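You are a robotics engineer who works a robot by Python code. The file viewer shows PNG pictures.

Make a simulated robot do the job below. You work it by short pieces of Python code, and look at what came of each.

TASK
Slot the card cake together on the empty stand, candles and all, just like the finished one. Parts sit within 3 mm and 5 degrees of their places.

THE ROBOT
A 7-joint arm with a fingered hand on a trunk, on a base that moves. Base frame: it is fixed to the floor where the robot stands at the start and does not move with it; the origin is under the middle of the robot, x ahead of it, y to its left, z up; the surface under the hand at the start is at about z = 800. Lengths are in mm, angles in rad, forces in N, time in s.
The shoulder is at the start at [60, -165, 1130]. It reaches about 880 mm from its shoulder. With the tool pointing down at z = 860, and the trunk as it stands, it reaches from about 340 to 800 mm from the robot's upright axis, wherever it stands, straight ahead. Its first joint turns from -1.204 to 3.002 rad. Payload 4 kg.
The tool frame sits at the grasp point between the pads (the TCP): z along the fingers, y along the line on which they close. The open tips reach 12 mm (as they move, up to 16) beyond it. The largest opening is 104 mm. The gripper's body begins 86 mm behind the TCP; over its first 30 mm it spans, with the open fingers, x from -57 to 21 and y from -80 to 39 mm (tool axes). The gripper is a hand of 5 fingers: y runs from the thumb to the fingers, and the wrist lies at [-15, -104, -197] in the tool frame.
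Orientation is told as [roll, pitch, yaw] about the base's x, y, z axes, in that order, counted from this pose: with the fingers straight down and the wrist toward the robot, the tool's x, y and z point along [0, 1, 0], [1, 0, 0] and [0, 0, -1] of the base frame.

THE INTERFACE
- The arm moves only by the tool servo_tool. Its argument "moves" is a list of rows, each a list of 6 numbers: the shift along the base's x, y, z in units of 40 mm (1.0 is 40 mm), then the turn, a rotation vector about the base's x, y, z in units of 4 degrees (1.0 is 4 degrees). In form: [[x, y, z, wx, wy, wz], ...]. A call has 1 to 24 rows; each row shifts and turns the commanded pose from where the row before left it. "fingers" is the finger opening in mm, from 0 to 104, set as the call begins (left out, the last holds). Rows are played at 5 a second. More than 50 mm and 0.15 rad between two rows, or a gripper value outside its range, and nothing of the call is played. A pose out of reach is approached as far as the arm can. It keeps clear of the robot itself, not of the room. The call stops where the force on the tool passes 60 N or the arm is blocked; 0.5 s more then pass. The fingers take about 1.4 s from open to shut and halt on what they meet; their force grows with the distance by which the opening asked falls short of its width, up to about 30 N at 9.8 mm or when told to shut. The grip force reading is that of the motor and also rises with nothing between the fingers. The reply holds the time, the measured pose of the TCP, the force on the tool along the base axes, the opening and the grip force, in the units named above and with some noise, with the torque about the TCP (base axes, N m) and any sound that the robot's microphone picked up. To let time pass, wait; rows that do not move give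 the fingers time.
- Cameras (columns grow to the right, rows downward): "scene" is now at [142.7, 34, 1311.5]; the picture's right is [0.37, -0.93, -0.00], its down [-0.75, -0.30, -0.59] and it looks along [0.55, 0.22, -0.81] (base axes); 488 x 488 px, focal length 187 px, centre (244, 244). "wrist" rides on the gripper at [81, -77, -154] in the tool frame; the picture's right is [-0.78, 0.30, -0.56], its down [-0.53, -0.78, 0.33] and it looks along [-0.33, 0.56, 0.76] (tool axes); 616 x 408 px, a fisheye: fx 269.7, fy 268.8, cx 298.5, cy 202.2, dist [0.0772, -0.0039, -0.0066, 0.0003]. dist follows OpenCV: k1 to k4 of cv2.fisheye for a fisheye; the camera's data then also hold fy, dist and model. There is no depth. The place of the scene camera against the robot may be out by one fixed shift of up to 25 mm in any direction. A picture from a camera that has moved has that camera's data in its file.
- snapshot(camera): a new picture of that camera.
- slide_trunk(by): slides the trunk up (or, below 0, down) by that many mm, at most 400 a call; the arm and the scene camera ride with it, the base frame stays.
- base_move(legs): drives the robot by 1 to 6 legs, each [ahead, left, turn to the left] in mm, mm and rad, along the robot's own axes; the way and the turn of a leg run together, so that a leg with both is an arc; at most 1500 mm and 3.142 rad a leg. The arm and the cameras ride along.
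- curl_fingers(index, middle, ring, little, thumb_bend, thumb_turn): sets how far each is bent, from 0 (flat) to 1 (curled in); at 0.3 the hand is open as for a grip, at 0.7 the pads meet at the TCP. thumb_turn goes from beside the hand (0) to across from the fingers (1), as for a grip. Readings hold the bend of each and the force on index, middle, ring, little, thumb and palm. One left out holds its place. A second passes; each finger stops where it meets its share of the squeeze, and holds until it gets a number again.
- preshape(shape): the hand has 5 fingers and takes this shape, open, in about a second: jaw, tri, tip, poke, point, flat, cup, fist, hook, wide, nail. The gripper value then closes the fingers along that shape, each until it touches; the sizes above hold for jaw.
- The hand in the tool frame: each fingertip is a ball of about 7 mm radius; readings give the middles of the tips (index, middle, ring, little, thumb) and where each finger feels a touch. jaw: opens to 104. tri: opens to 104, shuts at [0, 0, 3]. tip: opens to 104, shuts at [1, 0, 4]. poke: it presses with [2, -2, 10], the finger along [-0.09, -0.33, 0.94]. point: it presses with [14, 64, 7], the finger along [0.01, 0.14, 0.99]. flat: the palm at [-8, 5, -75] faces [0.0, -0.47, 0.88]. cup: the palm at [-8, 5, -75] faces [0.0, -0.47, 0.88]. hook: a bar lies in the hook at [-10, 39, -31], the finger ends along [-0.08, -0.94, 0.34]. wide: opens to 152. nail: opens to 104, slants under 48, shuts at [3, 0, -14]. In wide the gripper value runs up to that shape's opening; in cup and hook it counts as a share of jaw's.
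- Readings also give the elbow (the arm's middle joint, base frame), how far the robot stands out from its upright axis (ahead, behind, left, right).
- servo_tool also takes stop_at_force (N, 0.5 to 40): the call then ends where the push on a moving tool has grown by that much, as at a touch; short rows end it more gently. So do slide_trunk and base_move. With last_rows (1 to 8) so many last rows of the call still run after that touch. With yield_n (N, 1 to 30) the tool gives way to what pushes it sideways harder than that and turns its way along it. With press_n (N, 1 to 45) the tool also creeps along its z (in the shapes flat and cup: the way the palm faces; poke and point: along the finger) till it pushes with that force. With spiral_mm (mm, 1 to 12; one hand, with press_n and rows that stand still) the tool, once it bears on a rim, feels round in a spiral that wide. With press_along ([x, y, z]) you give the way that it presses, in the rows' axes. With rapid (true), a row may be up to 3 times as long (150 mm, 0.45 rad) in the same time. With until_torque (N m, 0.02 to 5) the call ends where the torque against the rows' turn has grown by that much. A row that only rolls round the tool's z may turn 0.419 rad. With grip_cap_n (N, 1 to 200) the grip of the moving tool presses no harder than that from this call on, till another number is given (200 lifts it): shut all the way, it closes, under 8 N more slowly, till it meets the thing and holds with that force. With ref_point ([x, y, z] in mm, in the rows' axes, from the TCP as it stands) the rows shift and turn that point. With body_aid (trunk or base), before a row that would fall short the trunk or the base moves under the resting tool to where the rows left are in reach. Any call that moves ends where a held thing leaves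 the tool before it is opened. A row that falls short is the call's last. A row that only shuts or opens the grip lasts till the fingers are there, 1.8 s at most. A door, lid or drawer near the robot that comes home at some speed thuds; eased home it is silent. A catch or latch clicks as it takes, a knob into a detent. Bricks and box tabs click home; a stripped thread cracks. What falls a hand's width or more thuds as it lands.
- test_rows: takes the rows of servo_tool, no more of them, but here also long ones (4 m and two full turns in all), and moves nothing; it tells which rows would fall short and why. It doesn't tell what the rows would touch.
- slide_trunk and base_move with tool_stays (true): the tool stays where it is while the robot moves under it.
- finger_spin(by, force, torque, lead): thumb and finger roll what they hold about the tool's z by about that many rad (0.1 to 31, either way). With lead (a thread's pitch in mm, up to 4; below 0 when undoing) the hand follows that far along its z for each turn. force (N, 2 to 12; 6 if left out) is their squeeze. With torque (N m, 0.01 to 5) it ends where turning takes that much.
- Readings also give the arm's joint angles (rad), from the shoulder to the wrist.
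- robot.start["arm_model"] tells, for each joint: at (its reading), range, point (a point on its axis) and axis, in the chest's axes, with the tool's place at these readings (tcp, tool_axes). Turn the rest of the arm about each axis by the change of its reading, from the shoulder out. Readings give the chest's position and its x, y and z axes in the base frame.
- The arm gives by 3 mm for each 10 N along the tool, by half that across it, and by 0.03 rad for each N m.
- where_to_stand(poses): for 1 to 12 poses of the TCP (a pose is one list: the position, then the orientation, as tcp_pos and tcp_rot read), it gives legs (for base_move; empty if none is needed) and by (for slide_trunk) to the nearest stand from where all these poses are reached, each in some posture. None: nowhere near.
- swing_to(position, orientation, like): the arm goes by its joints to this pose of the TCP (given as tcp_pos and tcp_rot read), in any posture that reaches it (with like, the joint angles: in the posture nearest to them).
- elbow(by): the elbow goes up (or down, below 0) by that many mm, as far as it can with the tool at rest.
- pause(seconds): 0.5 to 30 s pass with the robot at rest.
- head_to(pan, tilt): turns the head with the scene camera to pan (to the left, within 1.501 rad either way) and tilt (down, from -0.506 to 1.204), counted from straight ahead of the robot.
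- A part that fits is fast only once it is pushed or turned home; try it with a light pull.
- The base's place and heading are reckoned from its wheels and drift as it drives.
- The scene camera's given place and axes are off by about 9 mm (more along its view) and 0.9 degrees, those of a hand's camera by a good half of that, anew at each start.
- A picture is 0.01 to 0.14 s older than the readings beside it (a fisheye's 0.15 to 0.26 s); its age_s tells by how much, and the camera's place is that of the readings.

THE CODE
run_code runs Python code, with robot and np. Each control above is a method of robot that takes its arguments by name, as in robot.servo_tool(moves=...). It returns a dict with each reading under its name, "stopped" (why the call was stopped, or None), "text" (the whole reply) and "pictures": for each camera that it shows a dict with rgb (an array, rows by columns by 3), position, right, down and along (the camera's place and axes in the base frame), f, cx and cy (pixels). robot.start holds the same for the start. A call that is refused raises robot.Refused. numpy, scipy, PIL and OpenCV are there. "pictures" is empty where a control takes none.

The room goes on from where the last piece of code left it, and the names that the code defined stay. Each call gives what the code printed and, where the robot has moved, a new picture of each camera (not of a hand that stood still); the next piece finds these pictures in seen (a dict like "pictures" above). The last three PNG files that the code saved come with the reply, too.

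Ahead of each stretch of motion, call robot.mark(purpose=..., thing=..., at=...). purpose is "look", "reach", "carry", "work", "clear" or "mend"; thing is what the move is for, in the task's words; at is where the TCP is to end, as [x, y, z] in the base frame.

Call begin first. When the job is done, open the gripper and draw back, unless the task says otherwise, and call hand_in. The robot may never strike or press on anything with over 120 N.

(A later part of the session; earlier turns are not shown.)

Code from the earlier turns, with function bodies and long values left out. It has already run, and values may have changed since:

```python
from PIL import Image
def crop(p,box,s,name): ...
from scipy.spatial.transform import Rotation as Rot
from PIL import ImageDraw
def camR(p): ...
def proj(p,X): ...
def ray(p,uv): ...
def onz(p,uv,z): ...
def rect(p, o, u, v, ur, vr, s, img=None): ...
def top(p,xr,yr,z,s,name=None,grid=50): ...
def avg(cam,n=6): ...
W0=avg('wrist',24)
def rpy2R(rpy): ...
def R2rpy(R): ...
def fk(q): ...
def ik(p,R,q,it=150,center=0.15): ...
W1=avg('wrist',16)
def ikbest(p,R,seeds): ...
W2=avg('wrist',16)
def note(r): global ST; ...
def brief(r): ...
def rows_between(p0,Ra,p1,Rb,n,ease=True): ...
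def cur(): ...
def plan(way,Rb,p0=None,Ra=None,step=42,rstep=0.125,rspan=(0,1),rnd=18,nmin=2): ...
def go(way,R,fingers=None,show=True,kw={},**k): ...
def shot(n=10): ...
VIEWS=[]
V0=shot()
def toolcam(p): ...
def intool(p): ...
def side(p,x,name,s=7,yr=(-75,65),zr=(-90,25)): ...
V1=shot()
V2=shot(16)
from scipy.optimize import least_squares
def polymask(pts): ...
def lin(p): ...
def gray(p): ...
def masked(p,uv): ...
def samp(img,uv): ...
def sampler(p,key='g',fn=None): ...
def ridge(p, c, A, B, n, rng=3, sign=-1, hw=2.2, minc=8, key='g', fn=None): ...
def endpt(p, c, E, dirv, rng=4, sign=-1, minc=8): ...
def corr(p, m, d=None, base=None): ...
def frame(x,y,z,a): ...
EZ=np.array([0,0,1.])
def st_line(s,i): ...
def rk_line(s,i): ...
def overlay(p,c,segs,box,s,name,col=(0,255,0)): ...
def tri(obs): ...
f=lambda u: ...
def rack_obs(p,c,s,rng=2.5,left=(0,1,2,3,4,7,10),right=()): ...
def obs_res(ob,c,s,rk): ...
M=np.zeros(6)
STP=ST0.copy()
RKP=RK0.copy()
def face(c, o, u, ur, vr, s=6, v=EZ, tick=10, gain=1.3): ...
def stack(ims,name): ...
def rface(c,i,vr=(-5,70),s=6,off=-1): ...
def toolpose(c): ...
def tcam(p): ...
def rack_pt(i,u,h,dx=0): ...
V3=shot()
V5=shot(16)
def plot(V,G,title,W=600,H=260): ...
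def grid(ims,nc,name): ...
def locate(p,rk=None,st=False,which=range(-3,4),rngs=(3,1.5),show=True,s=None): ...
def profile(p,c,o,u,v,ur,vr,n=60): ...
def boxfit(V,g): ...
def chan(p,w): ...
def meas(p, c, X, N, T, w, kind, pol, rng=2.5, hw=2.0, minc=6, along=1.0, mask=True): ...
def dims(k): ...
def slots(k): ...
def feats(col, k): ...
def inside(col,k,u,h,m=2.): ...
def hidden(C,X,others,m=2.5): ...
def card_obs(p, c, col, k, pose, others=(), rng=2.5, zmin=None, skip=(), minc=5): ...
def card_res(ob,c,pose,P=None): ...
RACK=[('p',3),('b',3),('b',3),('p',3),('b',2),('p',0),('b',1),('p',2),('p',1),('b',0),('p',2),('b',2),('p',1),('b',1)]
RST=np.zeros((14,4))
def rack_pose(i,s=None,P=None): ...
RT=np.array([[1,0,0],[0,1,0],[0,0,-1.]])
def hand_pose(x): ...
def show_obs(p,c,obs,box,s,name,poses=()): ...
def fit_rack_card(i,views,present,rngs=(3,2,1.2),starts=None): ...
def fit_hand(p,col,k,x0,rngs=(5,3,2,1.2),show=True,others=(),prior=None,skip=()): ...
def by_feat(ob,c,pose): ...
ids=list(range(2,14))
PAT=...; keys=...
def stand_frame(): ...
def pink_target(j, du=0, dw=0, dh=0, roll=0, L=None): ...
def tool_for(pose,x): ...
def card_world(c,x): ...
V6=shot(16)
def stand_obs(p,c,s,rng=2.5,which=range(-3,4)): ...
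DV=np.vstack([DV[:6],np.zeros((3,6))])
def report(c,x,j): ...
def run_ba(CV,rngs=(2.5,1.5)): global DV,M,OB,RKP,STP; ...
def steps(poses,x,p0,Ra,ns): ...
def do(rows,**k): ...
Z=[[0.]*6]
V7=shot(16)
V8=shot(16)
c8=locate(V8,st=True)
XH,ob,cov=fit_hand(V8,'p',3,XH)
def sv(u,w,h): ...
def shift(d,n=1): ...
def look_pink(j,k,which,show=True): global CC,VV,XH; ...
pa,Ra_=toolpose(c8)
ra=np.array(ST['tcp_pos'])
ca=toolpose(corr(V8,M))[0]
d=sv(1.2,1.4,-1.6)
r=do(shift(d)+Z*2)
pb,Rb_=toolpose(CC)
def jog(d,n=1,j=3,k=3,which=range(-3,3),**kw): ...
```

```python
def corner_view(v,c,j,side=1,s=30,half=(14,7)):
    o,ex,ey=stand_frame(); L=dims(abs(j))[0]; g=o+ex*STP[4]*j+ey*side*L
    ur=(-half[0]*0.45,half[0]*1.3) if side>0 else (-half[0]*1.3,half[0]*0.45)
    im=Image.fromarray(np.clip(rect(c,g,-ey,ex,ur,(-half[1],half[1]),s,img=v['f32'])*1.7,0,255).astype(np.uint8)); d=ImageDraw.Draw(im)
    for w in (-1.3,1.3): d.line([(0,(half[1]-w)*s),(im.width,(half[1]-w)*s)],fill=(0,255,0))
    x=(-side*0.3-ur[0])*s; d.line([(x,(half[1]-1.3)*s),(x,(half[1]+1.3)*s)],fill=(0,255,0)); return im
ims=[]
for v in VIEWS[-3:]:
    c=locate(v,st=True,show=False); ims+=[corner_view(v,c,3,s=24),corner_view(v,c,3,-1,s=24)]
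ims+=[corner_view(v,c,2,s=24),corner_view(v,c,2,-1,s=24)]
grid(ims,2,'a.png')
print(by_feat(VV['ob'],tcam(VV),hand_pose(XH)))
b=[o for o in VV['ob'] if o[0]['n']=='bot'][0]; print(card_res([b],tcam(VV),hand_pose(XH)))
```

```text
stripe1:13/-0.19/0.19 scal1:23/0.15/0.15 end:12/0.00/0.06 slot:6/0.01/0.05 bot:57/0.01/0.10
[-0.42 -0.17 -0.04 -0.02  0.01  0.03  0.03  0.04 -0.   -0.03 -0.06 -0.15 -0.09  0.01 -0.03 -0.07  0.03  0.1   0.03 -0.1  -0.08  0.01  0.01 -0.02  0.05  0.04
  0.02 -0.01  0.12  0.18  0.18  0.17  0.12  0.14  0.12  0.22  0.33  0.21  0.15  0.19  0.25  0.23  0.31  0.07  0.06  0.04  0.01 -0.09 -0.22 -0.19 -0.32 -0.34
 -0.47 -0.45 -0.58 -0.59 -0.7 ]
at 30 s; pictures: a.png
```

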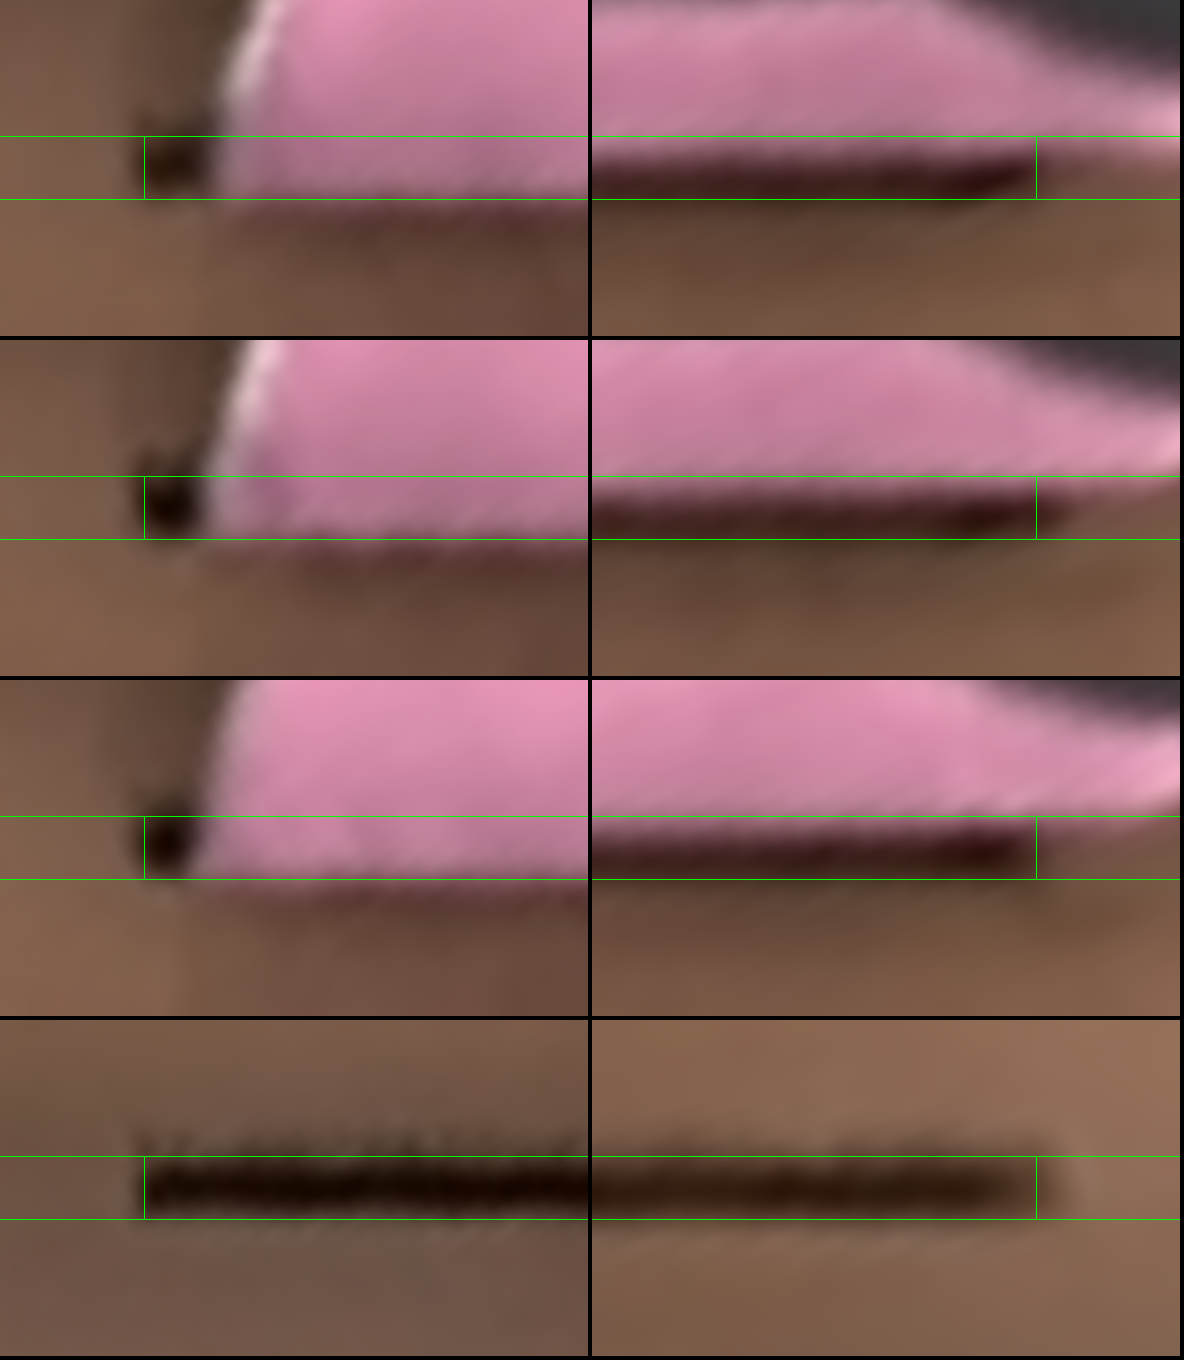

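```python
CAMS={'W0':corr(W0,M,DV[0]),'W1':corr(W1,M,DV[1]),'W2':corr(W2,M,DV[2]),'V0':corr(V0,M,DV[3]),'V1':corr(V1,M,DV[4]),'V2':corr(V2,M,DV[5]),'V3':corr(V3,M,DV[6]),'V5':corr(V5,M,DV[7])}
VS={'W0':W0,'W1':W1,'W2':W2,'V0':V0,'V1':V1,'V2':V2,'V3':V3,'V5':V5}
# lattice of the finished cake: fit white top lines of the brown cards
FC=np.array([385,392,0.04,863.,903.])
def fc_lines(x):
    o,ex,ey=frame(x[0],x[1],0,x[2]); out=[]
    for j in range(-3,4):
        L,U=dims(abs(j))
        if U: out.append((o+ey*22*j-ex*(U-4)+EZ*x[4],o+ey*22*j+ex*(U-4)+EZ*x[4]))
        else: out.append((o+ey*22*j-ex*(L-4)+EZ*x[3],o+ey*22*j+ex*(L-4)+EZ*x[3]))
    for j in range(-3,4):
        L,U=dims(abs(j))
        if U: out.append((o+ex*22*j-ey*(U-4)+EZ*x[4],o+ex*22*j+ey*(U-4)+EZ*x[4]))
        else: out.append((o+ex*22*j-ey*(L-4)+EZ*x[3],o+ex*22*j+ey*(L-4)+EZ*x[3]))
    return out
for rng in (5,3,2,1.5):
    ob=[(n,i,ridge(VS[n],CAMS[n],A_,B_,10,rng=rng,sign=1,minc=15)) for n in ('W1','V0','V1','V2','V5','W0','W2') for i,(A_,B_) in enumerate(fc_lines(FC))]
    def F(x):
        Ls=fc_lines(x); return np.concatenate([((proj(CAMS[n],Ls[i][0]+(Ls[i][1]-Ls[i][0])*o[:,:1])-o[:,1:3])*o[:,3:5]).sum(1) for n,i,o in ob if len(o)])
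    so=least_squares(F,FC,loss='cauchy',f_scale=0.3*rng,x_scale=[1,1,.01,1,1]); FC=so.x
print(FC,np.median(np.abs(so.fun)),len(so.fun),STP[2])
o,ex_,ey_=frame(FC[0],FC[1],STP[2],FC[2])
stack([face(CAMS['V3'],o+ey_*(-67),ex_,(-70,70),(-10,55),8,gain=1.6),face(CAMS['V3'],o+ex_*(-67),-ey_,(-70,70),(-10,55),8,gain=1.6)],'a.png')
overlay(V5,CAMS['V5'],fc_lines(FC),(0,0,200,200),5,'b.png')
```

```text
[385.23 390.85   0.05 866.67 906.27] 0.12155534508551859 311 819.8432553609093
at 30 s; pictures: a.png, b.png
```

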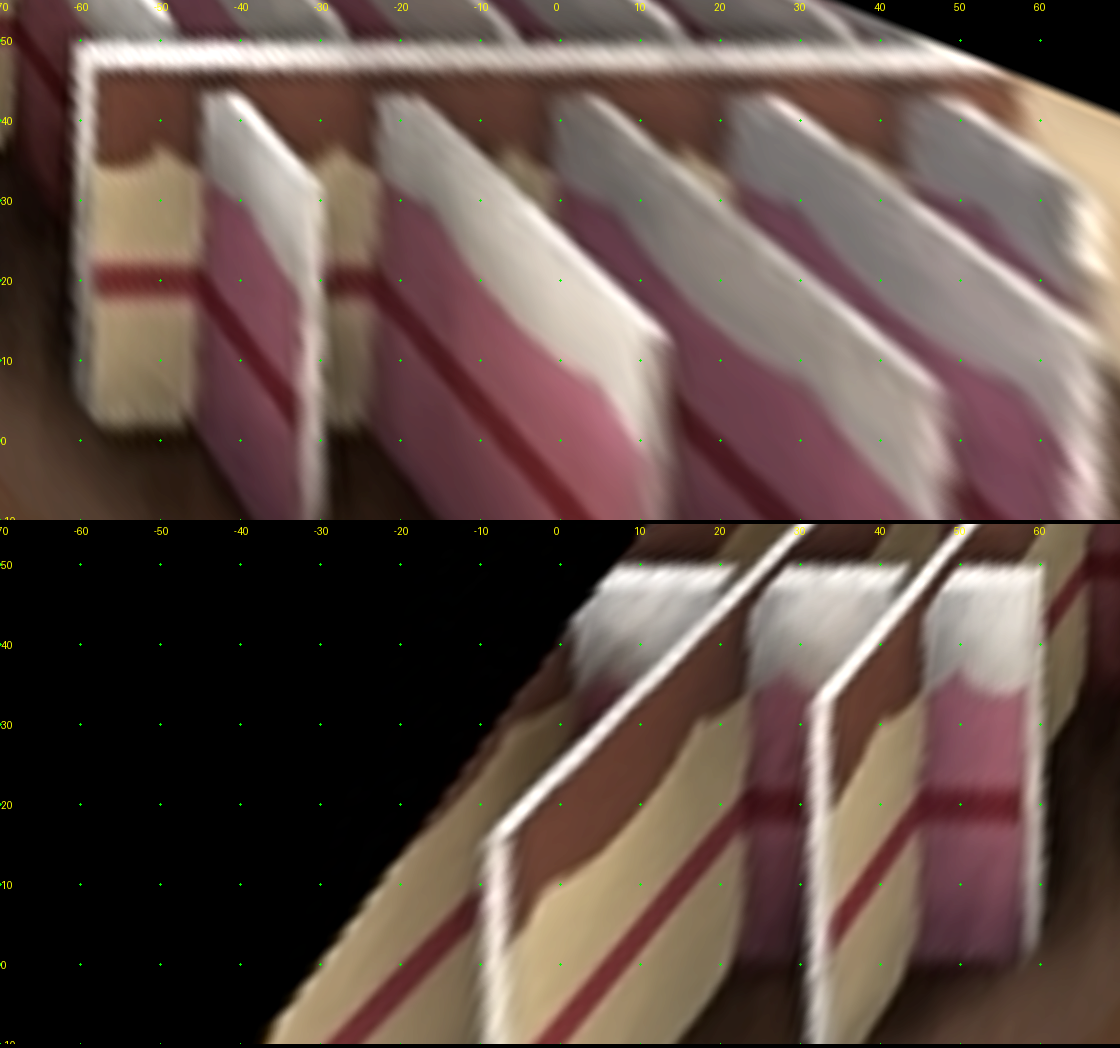

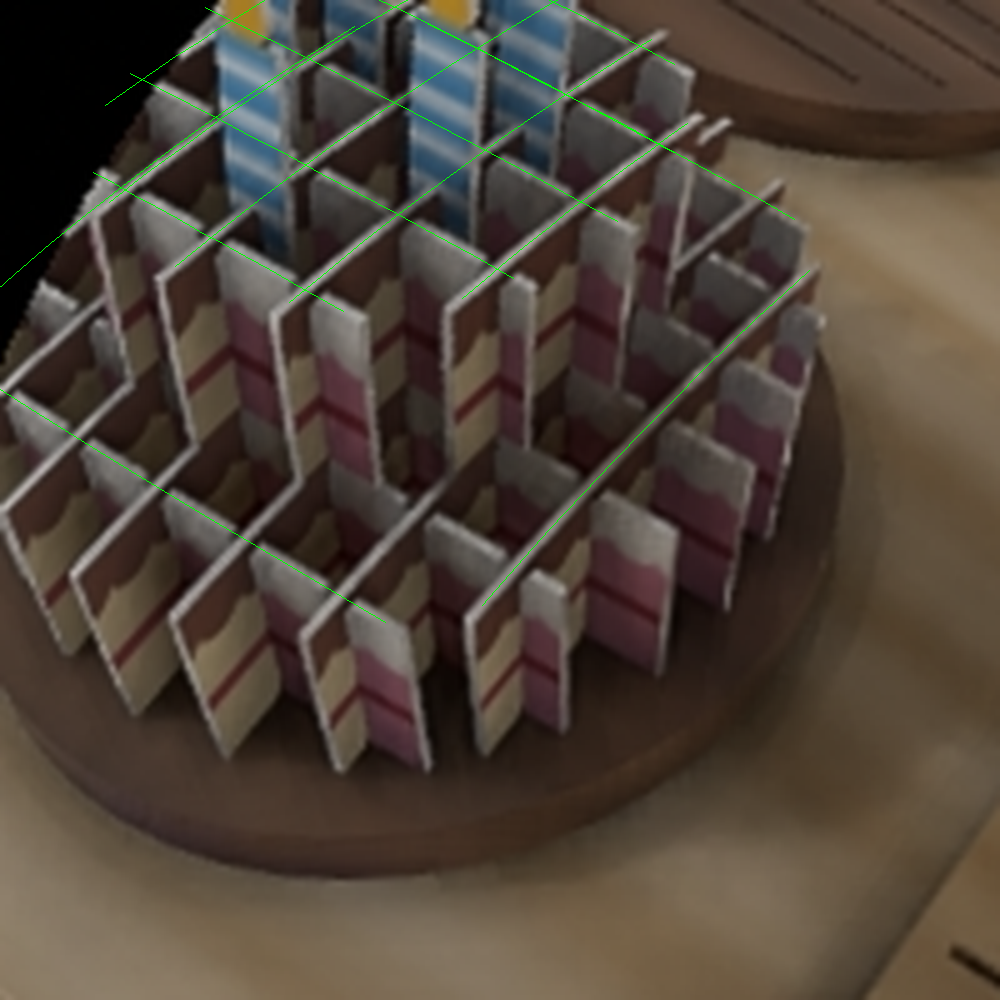

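```python
for k in ('H1','H2','hs1','hs2','hc1','hc2'): PAT[k]+=2.2
PAT['Dr']=12.;PAT['Ds']=9.8
vs=[(V1,CAMS['V1']),(V2,CAMS['V2']),(V3,CAMS['V3']),(V5,CAMS['V5'])]
for i in ids: RST[i]=fit_rack_card(i,vs if i>5 else vs[1:],range(1,14))[1]
HV=[V5,V6,V7]; HX=[fit_hand(v,'p',3,[-3,-2,38,0.06,0.02,0.03],show=False)[0] for v in HV]
for it in range(2):
    OBS={i:[card_obs(p,c,*RACK[i],rack_pose(i),[(*RACK[j],rack_pose(j)) for j in range(1,14) if j!=i],1.5,zmin=RKP[2]+3,skip=('bot',)) for p,c in (vs if i>5 else vs[1:])] for i in ids}
    HO=[card_obs(v,tcam(v),'p',3,hand_pose(x),(),1.5) for v,x in zip(HV,HX)]
    def F(x):
        P=dict(zip(keys,x[:10])); R=[card_res(o_,tcam(v),hand_pose(x[10+6*n:16+6*n]),P)/0.15 for n,(o_,v) in enumerate(zip(HO,HV))]+[[(P['H1']-45)/0.05,(P['Dr']-12)/0.3]]
        for n,i in enumerate(ids):
            s=x[28+4*n:32+4*n]; R.append(s[[1,3]]/[0.15,0.002])
            for o_,(p,c) in zip(OBS[i],vs if i>5 else vs[1:]): R.append(card_res(o_,c,rack_pose(i,s,P),P)/0.2)
        return np.concatenate(R)
    x=np.r_[[PAT[k] for k in keys],np.ravel(HX),RST[ids].ravel()]; so=least_squares(F,x,loss='cauchy',f_scale=1.3,x_scale='jac',max_nfev=12); x=so.x
    PAT=dict(zip(keys,map(float,x[:10]))); RST[ids]=x[28:].reshape(-1,4); HX=x[10:28].reshape(3,6)
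    print({k:round(v,2) for k,v in PAT.items()})
print(np.c_[RST[:,:2],RST[:,2:]*1000].T)
XH=HX[0]
for v in VIEWS[5:]:
    XH,ob,cov=fit_hand(v,'p',3,XH); print('   ',by_feat(ob,tcam(v),hand_pose(XH)))
    if v['id']>5: report(locate(v,st=True,show=False),XH,3)
```

```text
{'H1': 45.02, 'H2': 85.01, 'hs1': 18.23, 'hs2': 60.2, 'hc1': 33.1, 'hc2': 73.05, 'Ds': 9.54, 'Dr': 11.71, 'a1': -1.11, 'a2': 0.31}
{'H1': 45.02, 'H2': 85.01, 'hs1': 18.23, 'hs2': 60.2, 'hc1': 33.1, 'hc2': 73.04, 'Ds': 9.54, 'Dr': 11.71, 'a1': -1.12, 'a2': 0.31}
[[  0.     0.     0.08  -0.09   0.17  -0.02   0.06 -12.27   0.05   0.22 -13.87   0.39   0.24   0.7 ]
 [  0.     0.    -0.03   0.27   0.04  -0.15   0.07   0.18   0.13  -0.03  -0.05  -0.01   0.05   0.04]
 [  0.     0.     6.28   3.3   29.07 -24.24  28.27   3.24 -30.05  28.38  56.34  27.57 -31.6   26.37]
 [  0.     0.     0.88   0.25   0.48  -2.27   0.54   0.92   1.64   1.16   0.86   3.58   1.56  -0.1 ]]
hand fit t [-3.   -2.3  37.53] deg [2.79 0.72 1.81] sd [0.15 0.33 0.82] [0.12 0.31 0.14] n 109 inl 108 mad 0.041
    stripe1:14/-0.00/0.04 scal1:23/0.02/0.09 end:12/-0.01/0.05 slot:6/0.02/0.04 bot:54/-0.01/0.04
hand fit t [-3.44 -2.34 38.39] deg [3.6  0.95 2.04] sd [0.15 0.35 0.89] [0.14 0.31 0.14] n 109 inl 109 mad 0.050
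    stripe1:13/-0.04/0.04 scal1:23/0.10/0.12 end:12/0.04/0.07 slot:6/-0.04/0.12 bot:55/-0.00/0.05
left corner (u,w,h) [1.56 0.96 3.53]  right corner [1.58 0.12 5.73]  lean deg -0.84
hand fit t [-3.48 -2.23 38.33] deg [3.37 0.9  1.99] sd [0.16 0.35 0.89] [0.14 0.34 0.15] n 109 inl 109 mad 0.046
    stripe1:13/-0.04/0.05 scal1:23/0.03/0.09 end:12/0.02/0.09 slot:6/-0.04/0.12 bot:55/-0.00/0.04
left corner (u,w,h) [-2.95 -0.89  0.94]  right corner [-2.81 -1.66  6.59]  lean deg -1.49
hand fit t [-3.44 -2.18 38.45] deg [3.39 1.   1.95] sd [0.16 0.35 0.89] [0.14 0.32 0.14] n 109 inl 109 mad 0.044
    stripe1:13/-0.04/0.05 scal1:23/0.05/0.09 end:12/0.03/0.07 slot:6/-0.05/0.12 bot:55/0.00/0.04
left corner (u,w,h) [-2.93 -0.83  0.95]  right corner [-2.79 -1.51  6.69]  lean deg -1.46
hand fit t [-3.92 -2.71 37.9 ] deg [3.68 0.36 2.06] sd [0.16 0.36 0.92] [0.14 0.31 0.14] n 109 inl 109 mad 0.042
    stripe1:13/0.01/0.03 scal1:23/-0.02/0.11 end:12/0.02/0.05 slot:6/-0.01/0.11 bot:55/-0.00/0.05
left corner (u,w,h) [-3.38  0.44 -1.7 ]  right corner [-3.19 -0.49  4.9 ]  lean deg -1.22
hand fit t [-3.86 -3.14 38.55] deg [4.87 0.71 1.76] sd [0.17 0.35 0.9 ] [0.15 0.35 0.16] n 111 inl 110 mad 0.049
    stripe1:13/-0.00/0.02 scal1:23/0.00/0.10 end:12/0.04/0.09 slot:6/-0.04/0.10 bot:57/0.00/0.07
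left corner (u,w,h) [-3.22  0.77 -2.87]  right corner [-3.06  0.49  3.24]  lean deg 0.04
hand fit t [-4.13 -4.17 38.1 ] deg [6.22 0.15 1.7 ] sd [0.15 0.34 0.88] [0.16 0.32 0.15] n 111 inl 104 mad 0.065
    stripe1:13/0.02/0.03 scal1:23/-0.03/0.14 end:12/0.02/0.06 slot:6/-0.01/0.09 bot:57/-0.02/0.09
left corner (u,w,h) [-2.72  0.66 -3.43]  right corner [-2.5   0.48  3.62]  lean deg 1.35
at 30 s; pictures: none, as the robot has not moved
```

```python
def cardmove(poses,ns,x=None,tail=2,**kw):
    p_,R_=toolpose(CC); return do(steps(poses,XH if x is None else x,p_,R_,ns)+Z*tail,**kw)
CC=locate(VV,st=True,show=False)
Ds=PAT['Ds']
cardmove([pink_target(3,0.3,0.4,Ds-4.2,np.radians(2.5))],[3])
look_pink(3,3,range(-3,3))
grid([corner_view(VV,CC,3,s=24),corner_view(VV,CC,3,-1,s=24)],2,'a.png')
```

```text
t 31.2 stop None p [704.9, 458.1, 867.4] rot [-0.051, -0.111, 0.019] F [-0.3, -0.6, -0.6] T [0.0, 0.03, 0.02] w 0.1 g 12.4 ff [4.7, 6.4, 0.0, 0.0, 11.5, 0.1]
mean force [-0.76, -0.2, -0.08]
locate n 53 rms 0.11 d [ 1.    1.63 -2.3 ] [-0.25  0.75  0.34]
hand fit t [-4.92 -5.22 37.94] deg [ 7.71 -0.96  2.12] sd [0.15 0.22 0.57] [0.16 0.22 0.12] n 112 inl 98 mad 0.080
left corner (u,w,h) [-0.07  0.92 -4.84]  right corner [0.18 0.5  2.8 ]  lean deg 1.35
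at 31 s; pictures: scene, wrist, a.png
```

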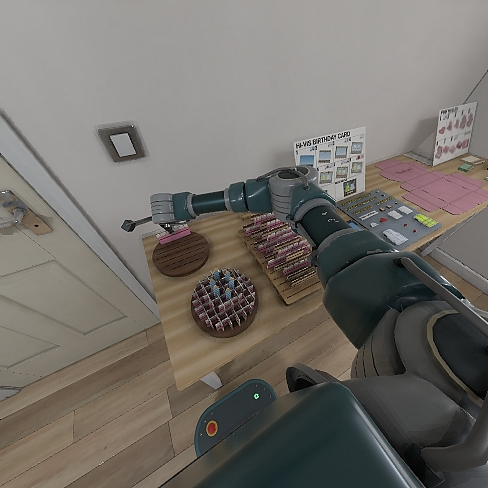

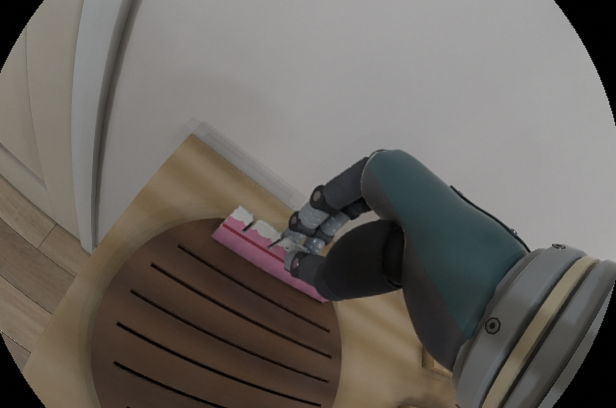

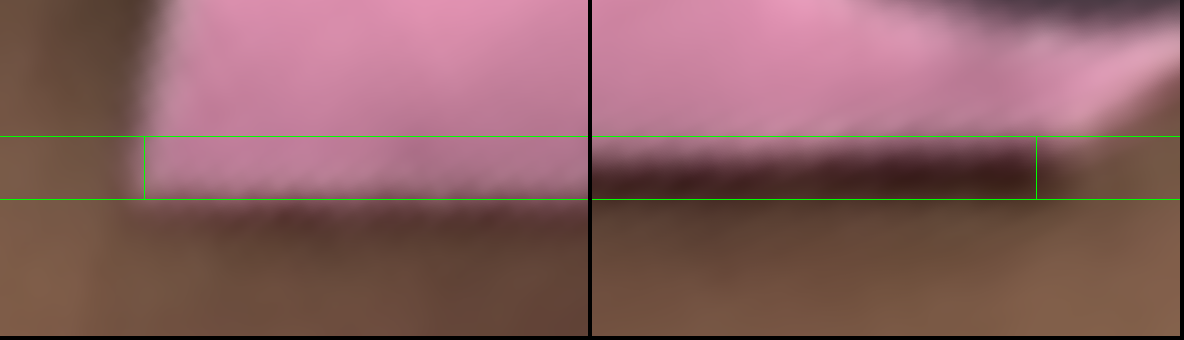

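```python
def rel_rows(d,rv,piv,n):
    # shift d and turn rv (world) about world point piv, from the located tool pose
    p_,R_=toolpose(CC); Rr=Rot.from_rotvec(rv).as_matrix(); p1=piv+Rr@(p_-piv)+d
    return [list(map(float,r)) for r in rows_between(p_,R_,p1,Rr@R_,n,False)]
o,ex,ey=stand_frame(); t,R=card_world(CC,XH); piv=t+R@[dims(3)[0],0,-Ds]
rows=rel_rows(sv(0,-0.7,-1.0),ex*np.radians(3.7),piv,4)+shift(sv(0,0,-4.8),3)
r=do(rows+Z*2,stop_at_force=5)
def look_pink(j,k,which,show=True):
    global XH,CC,VV
    VV=shot(12); VV['which']=which; CC=locate(VV,st=True,show=show)
    XH,ob,cov=fit_hand(VV,'p',k,XH,rngs=(3,2,1.2),show=False,skip=('bot',)); t,R=card_world(CC,XH); L=dims(k)[0]
    if min((t+R@[s*L,0,-PAT['Ds']])[2] for s in (1,-1))>STP[2]-1.5: XH,ob,cov=fit_hand(VV,'p',k,XH,rngs=(2,1.2),show=show)
    else: XH,ob,cov=fit_hand(VV,'p',k,XH,rngs=(1.2,),show=show,skip=('bot',))
    VV['ob']=ob
    return report(CC,XH,j)
look_pink(3,3,range(-3,3))
grid([corner_view(VV,CC,3,s=24),corner_view(VV,CC,3,-1,s=24)],2,'a.png')
o,ex,ey=stand_frame(); face(CC,o+ex*(66-1),-ey,(-70,70),(-10,55),7).save('b.png')
```

```text
t 33.2 stop None p [704.0, 453.9, 858.1] rot [0.009, -0.113, 0.005] F [0.2, -0.1, 1.5] T [0.03, 0.0, 0.02] w 0.1 g 12.1 ff [4.6, 6.7, 0.1, 0.0, 11.3, 0.0]
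mean force [0.06, -0.35, 0.54]
locate n 52 rms 0.13 d [ 3.01  0.19 -0.04] [-0.28 -0.26 -0.76]
hand fit t [-4.73 -4.18 37.7 ] deg [ 6.33 -0.81  1.71] sd [0.21 0.35 0.88] [0.31 0.43 0.25] n 51 inl 51 mad 0.043
left corner (u,w,h) [ 0.4   0.44 -9.46]  right corner [ 0.4   0.09 -9.5 ]  lean deg -0.02
at 33 s; pictures: scene, wrist, a.png, b.png
```

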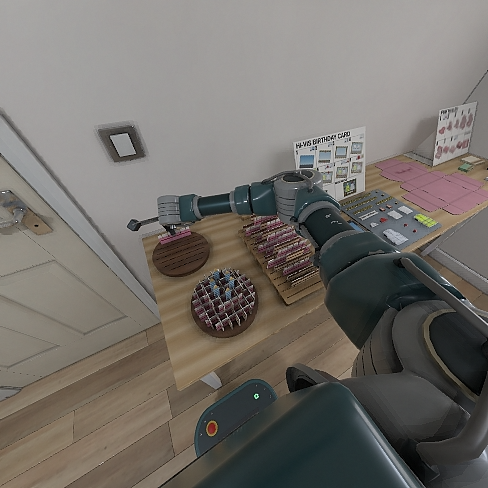

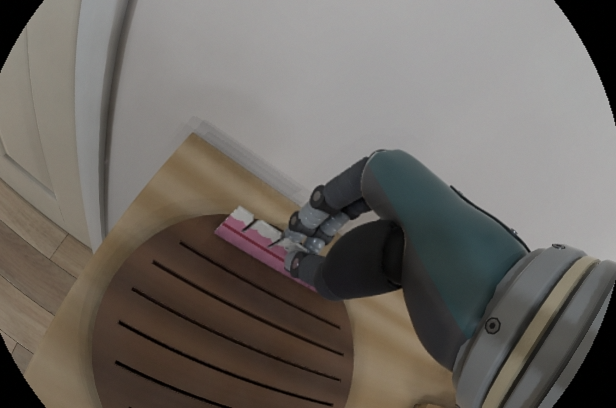

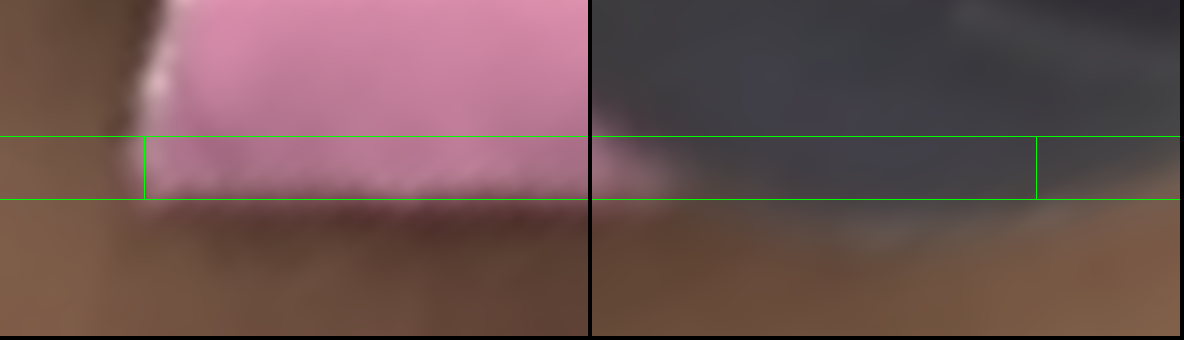

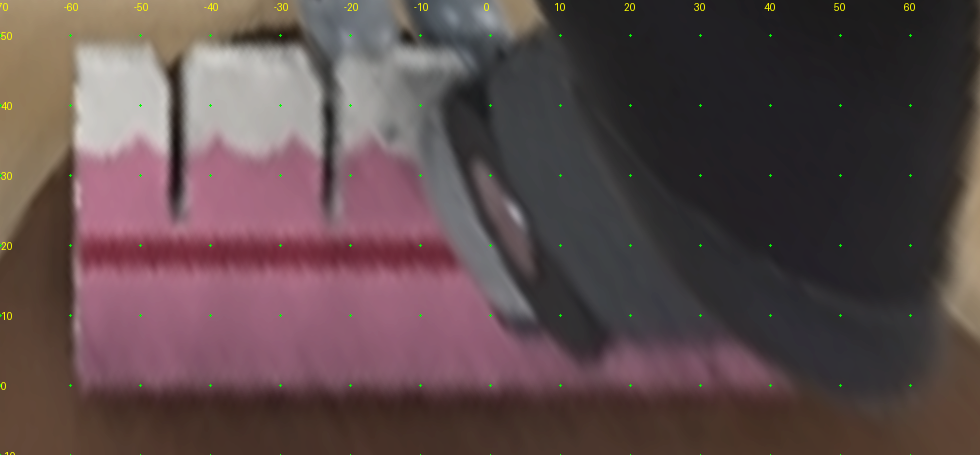

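```python
PRESENT=list(range(1,14)); RST[1]=[0,0,0.055,0]
PLACED={('p',3):np.array([0.2,0,0,0.])}
def locate_rack(p,near,rngs=(4,2.5,1.3),free=None,show=True):
    d=np.zeros(6); use=[i for i in PRESENT if abs(i-near)<=4]; s=RST[free].copy() if free is not None else np.zeros(4); s0=s.copy()
    pose=lambda i,s:rack_pose(i,s if i==free else None)
    for rng in rngs:
        c=corr(p,M,d); obs={i:card_obs(p,c,*RACK[i],pose(i,s),[(*RACK[j],rack_pose(j)) for j in PRESENT if j!=i],rng,zmin=RKP[2]+3,skip=('bot','end')) for i in use}
        ob=[]
        for o_ in rack_obs(p,c,RKP,min(rng,3),left=[i for i in range(14) if i not in PRESENT or RACK[i][1]>1]):
            A_,B_=rk_line(RKP,o_[1]); X=(A_+(B_-A_)*o_[2])[None]
            if not hidden(c['position'],X,[(*RACK[j],rack_pose(j)) for j in PRESENT],3)[0]: ob.append(o_)
        def F(x):
            c=corr(p,M,x[:6]); return np.concatenate([card_res(obs[i],c,pose(i,x[6:]))/max(0.3,0.15*rng) for i in use]+[obs_res(ob,c,STP,RKP)/0.15,x[:6]/([0.002]*3+[1.]*3),(x[6:]-s0)/[1,0.2,0.02,0.002]])
        so=least_squares(F,np.r_[d,s],loss='cauchy',x_scale=[.001]*3+[1]*3+[1,1,.01,.01],max_nfev=20); d,s=so.x[:6],so.x[6:]
    if show: print('rack locate n',len(so.fun),'inl',(np.abs(so.fun)<1.5).sum(),'grooves',len(ob),'d',d[:3]*1000,d[3:],'card',s[:2],s[2:]*1000,'was',s0[2]*1000)
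    if free is not None: RST[free]=s
    return corr(p,M,d)
def grip_pt(i,u,depth,top=None):
    t,R=rack_pose(i); H=PAT['H2'] if RACK[i][1]<3 else PAT['H1']
    return t+R@[u,0.9,H-depth]+EZ*3.6
def release(open_=7):
    return do([[0.]*6],fingers=open_)
p_,R_=toolpose(CC)
robot.mark(purpose='clear',thing='first low pink card',at=list(map(float,p_+[0,0,40])))
release(8)
g=grip_pt(10,-4.5,7); Rr=rpy2R([0,0,RKP[3]])
robot.mark(purpose='reach',thing='pink card with short upper tier',at=list(map(float,g)))
r=go([p_+[-2,0,50],[650,330,950],g+[0,20,50],g+[0,0,22]],Rr,p0=p_,Ra=R_,rspan=(0.1,0.8),rnd=12)
VV=shot(10); CC=locate_rack(VV,10,free=10); print(toolpose(CC)[0],grip_pt(10,-4.5,7),R2rpy(toolpose(CC)[1]))
show_obs(VV,CC,[],(120,100,400,400),3.6,'a.png',[(*RACK[i],rack_pose(i)) for i in (10,12)])
```

```text
t 34.7 stop None p [704.0, 454.3, 857.8] rot [0.012, -0.11, 0.002] F [0.7, 0.3, -1.1] T [-0.01, 0.01, 0.0] w 7.5 g 0.0 ff [0.1, 0.0, 0.0, 0.1, 0.0, 0.1]
mean force [-0.08, -0.45, 0.45]
t 38.0 stop None p [537.4, 102.5, 922.0] rot [-0.003, -0.004, -0.042] F [-0.7, -0.8, -0.9] T [0.01, -0.02, 0.02] w 7.5 g 0.1 ff [0.0, 0.0, 0.0, 0.1, 0.0, 0.0]
rack locate n 1501 inl 1330 grooves 12 d [ 0.71 -0.73  2.06] [ 0.81  1.23 -0.01] card [-13.87  -0.14] [57.51  1.22] was 56.34159806603856
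[538.33 102.61 921.  ] [540.79 103.07 898.  ] [-0.   -0.   -0.04]
at 38 s; pictures: scene, wrist, a.png
```

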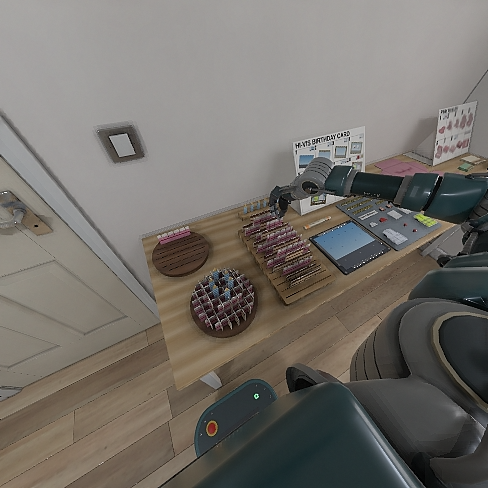

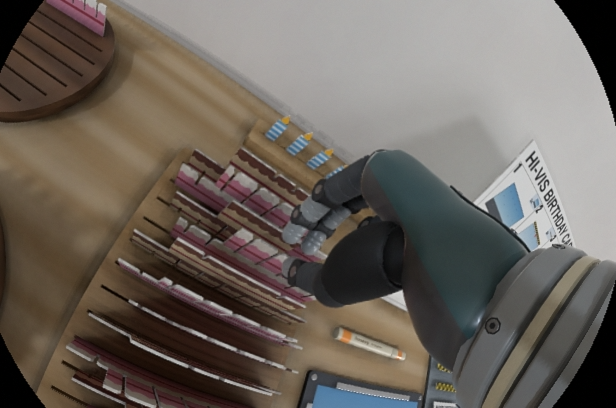

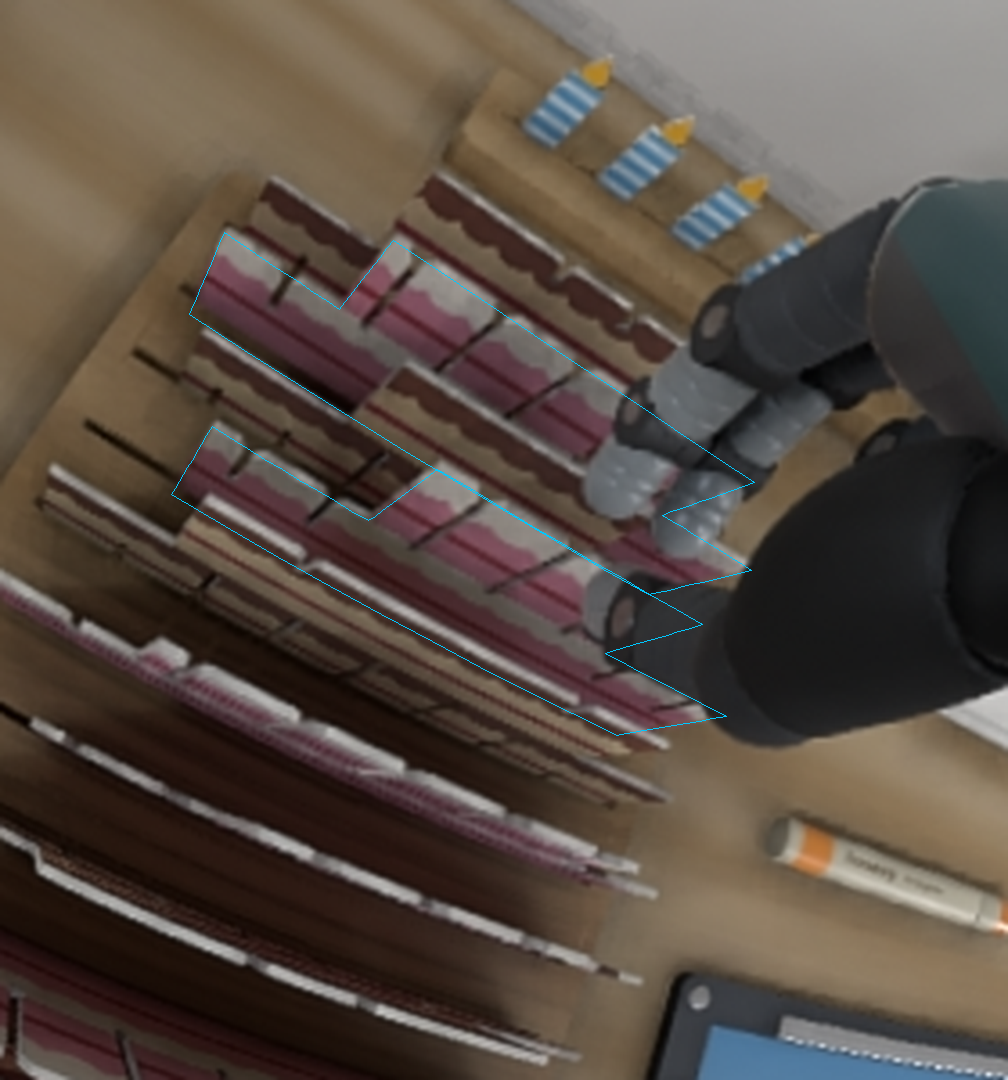

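```python
def descend_grip(i,u,depth,R=None,cap=12):
    g=grip_pt(i,u,depth); p_,R_=toolpose(CC); R=rpy2R([0,0,RKP[3]]) if R is None else R
    r=go([g+[0,0,depth+8],g],R,p0=p_,Ra=R_,step=9,rnd=2,rspan=(0,0.4),kw=dict(stop_at_force=4))
    if r['stopped']: print('STOPPED',r['stopped']); return False
    r=do([[0.]*6],fingers=0,grip_cap_n=cap); print(r['fingertips'][:2],r['fingertips'][4],r.get('touch'))
    return True
ok=descend_grip(10,-4.5,7)
VV=shot(8); CC=locate_rack(VV,10,free=10); p_,R_=toolpose(CC); t,R=rack_pose(10); XH=np.r_[R_.T@(t-p_),Rot.from_matrix(R_.T@R@RT.T).as_rotvec()]; print(p_,XH[:3],np.degrees(XH[3:]))
if ok and ST['finger forces'][4]>2:
    robot.mark(purpose='carry',thing='pink card with short upper tier',at=[680,450,915])
    PRESENT.remove(10)
    r=go([p_+[1,0,15],p_+[2,0,60],p_+[2,15,105]],R_,p0=p_,Ra=R_,step=20,rnd=5)
    VV=shot(12); XH,ob,cov=fit_hand(VV,'p',2,XH,rngs=(7,5,3,2,1.2)); print(by_feat(ob,tcam(VV),hand_pose(XH)))
    show_obs(VV,tcam(VV),[ob],(150,160,370,360),5,'a.png',[('p',2,hand_pose(XH))])
```

```text
t 39.5 stop None p [542.7, 104.6, 896.9] rot [0.002, 0.006, -0.05] F [0.3, -1.0, 1.0] T [-0.03, -0.03, 0.04] w 7.9 g 0.0 ff [0.1, 0.7, 0.1, 0.1, 0.1, 0.0]
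t 40.4 stop None p [542.5, 105.2, 895.8] rot [0.003, 0.007, -0.05] F [-2.4, 0.2, 1.3] T [-0.05, -0.02, 0.01] w 1.5 g 11.6 ff [3.0, 3.7, 0.0, 0.1, 9.1, 0.0]
mean force [-0.81, 0.21, 0.46]
[[8.0, 5.6, 3.3], [-9.5, 4.9, 2.7]] [-0.8, -6.6, 2.1] [[7.7, 0.0, 3.9], [-8.9, -0.3, 2.1], None, None, [1.1, -1.8, 2.5]]
rack locate n 1200 inl 1107 grooves 8 d [ 1.15 -1.38  2.07] [ 0.62  0.4  -0.03] card [-14.06  -0.21] [62.91  1.04] was 57.50609798035205
[542.43 104.55 895.89] [ 2.48 -6.62 79.36] [ 3.34 -0.2  -0.2 ]
t 41.7 stop stopped in row 4: the held thing left the tool; the commanded pose is now the measured one p [543.7, 105.1, 926.8] rot [0.002, 0.005, -0.051] F [1.3, -0.1, -0.1] T [0.01, 0.01, 0.03] w 0.0 g 12.1 ff [0.0, 0.0, 0.0, 0.0, 0.1, 0.1]
hand fit t [ 2.96 -5.97 74.84] deg [-0.85  5.27 -1.82] sd [1.8  1.07 3.47] [0.34 1.04 0.29] n 162 inl 149 mad 0.190
stripe1:24/-0.30/0.30 scal1:52/0.18/0.31 stripe2:8/0.07/0.07 scal2:3/-0.82/0.82 end:3/0.32/0.32 bot:72/0.08/0.18
at 42 s; pictures: scene, wrist, a.png
```

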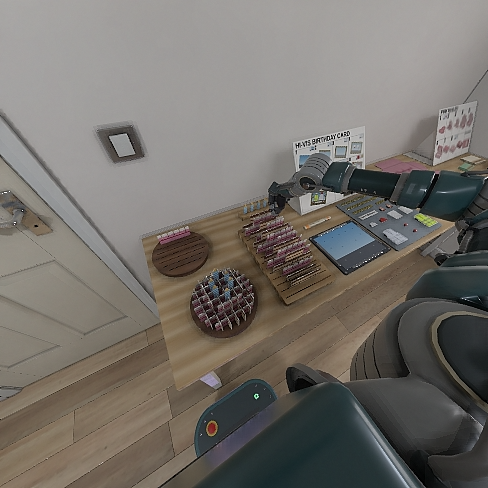

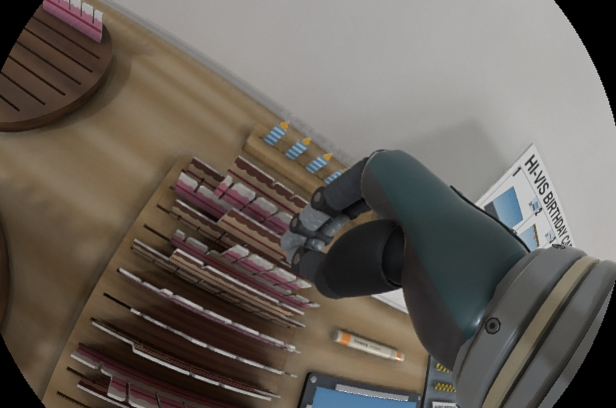

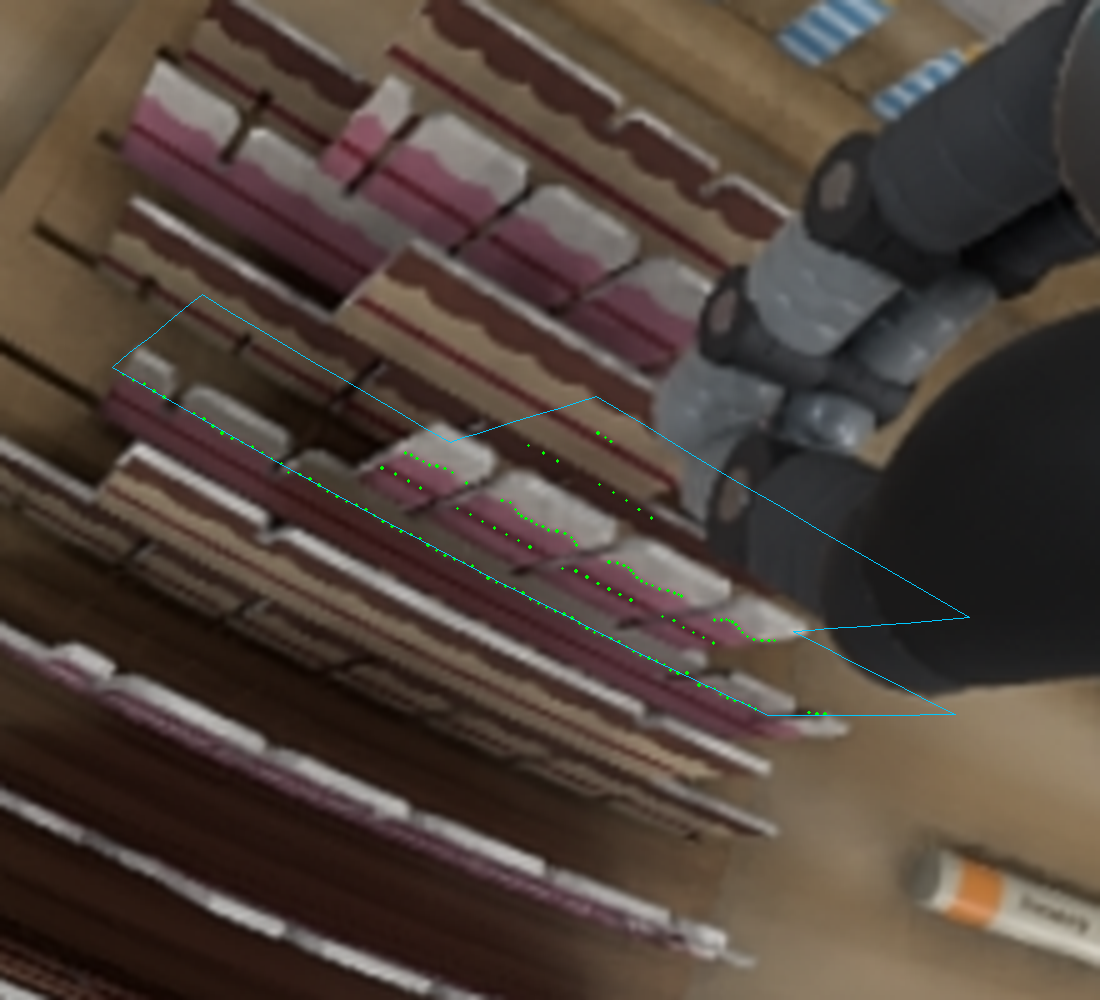

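```python
PRESENT=sorted(PRESENT+[10]); keep=RST[10].copy()
PRESENT.remove(10); CC=locate_rack(VV,10); PRESENT=sorted(PRESENT+[10])
for i in (8,9,10,11,12):
    sc,s,n=fit_rack_card(i,[(VV,CC)],PRESENT,starts=[[RST[i,0],0,l,0] for l in (-.06,-.03,0,.03,.06)]); print(i,sc,n,s[:2],s[2:]*1000,'was',RST[i,2]*1000); RST[i]=s
ob=card_obs(VV,CC,'p',2,rack_pose(10),[(*RACK[j],rack_pose(j)) for j in PRESENT if j!=10],2,zmin=RKP[2]+3,skip=('bot',)); print(by_feat(ob,CC,rack_pose(10)))
show_obs(VV,CC,[ob],(150,160,370,360),5,'a.png',[('p',2,rack_pose(10))]); print(toolpose(CC)[0])
```

```text
rack locate n 1052 inl 940 grooves 12 d [-0.09  0.2   0.15] [-1.71  0.22  0.58] card [0. 0.] [0. 0.] was 0.0
8 167 226 [-3.5   3.54] [-69.48   1.84] was -30.048833042695055
9 315 317 [ 0.12 -0.02] [27.8   0.63] was 28.38223585371817
10 237 238 [-14.06  -0.35] [1.65 0.67] was 62.91126281397429
11 151 152 [ 0.27 -0.46] [58.27  1.58] was 27.570345321568183
12 138 138 [ 0.2  -0.07] [-29.41   1.02] was -31.59841738232607
stripe1:42/-0.01/0.04 scal1:100/0.02/0.10 stripe2:18/-0.04/0.04 scal2:44/0.02/0.12 end:7/0.09/0.09 end:7/-0.31/0.31 slot:16/-0.04/0.12
[543.32 105.66 926.9 ]
at 42 s; pictures: a.png
```

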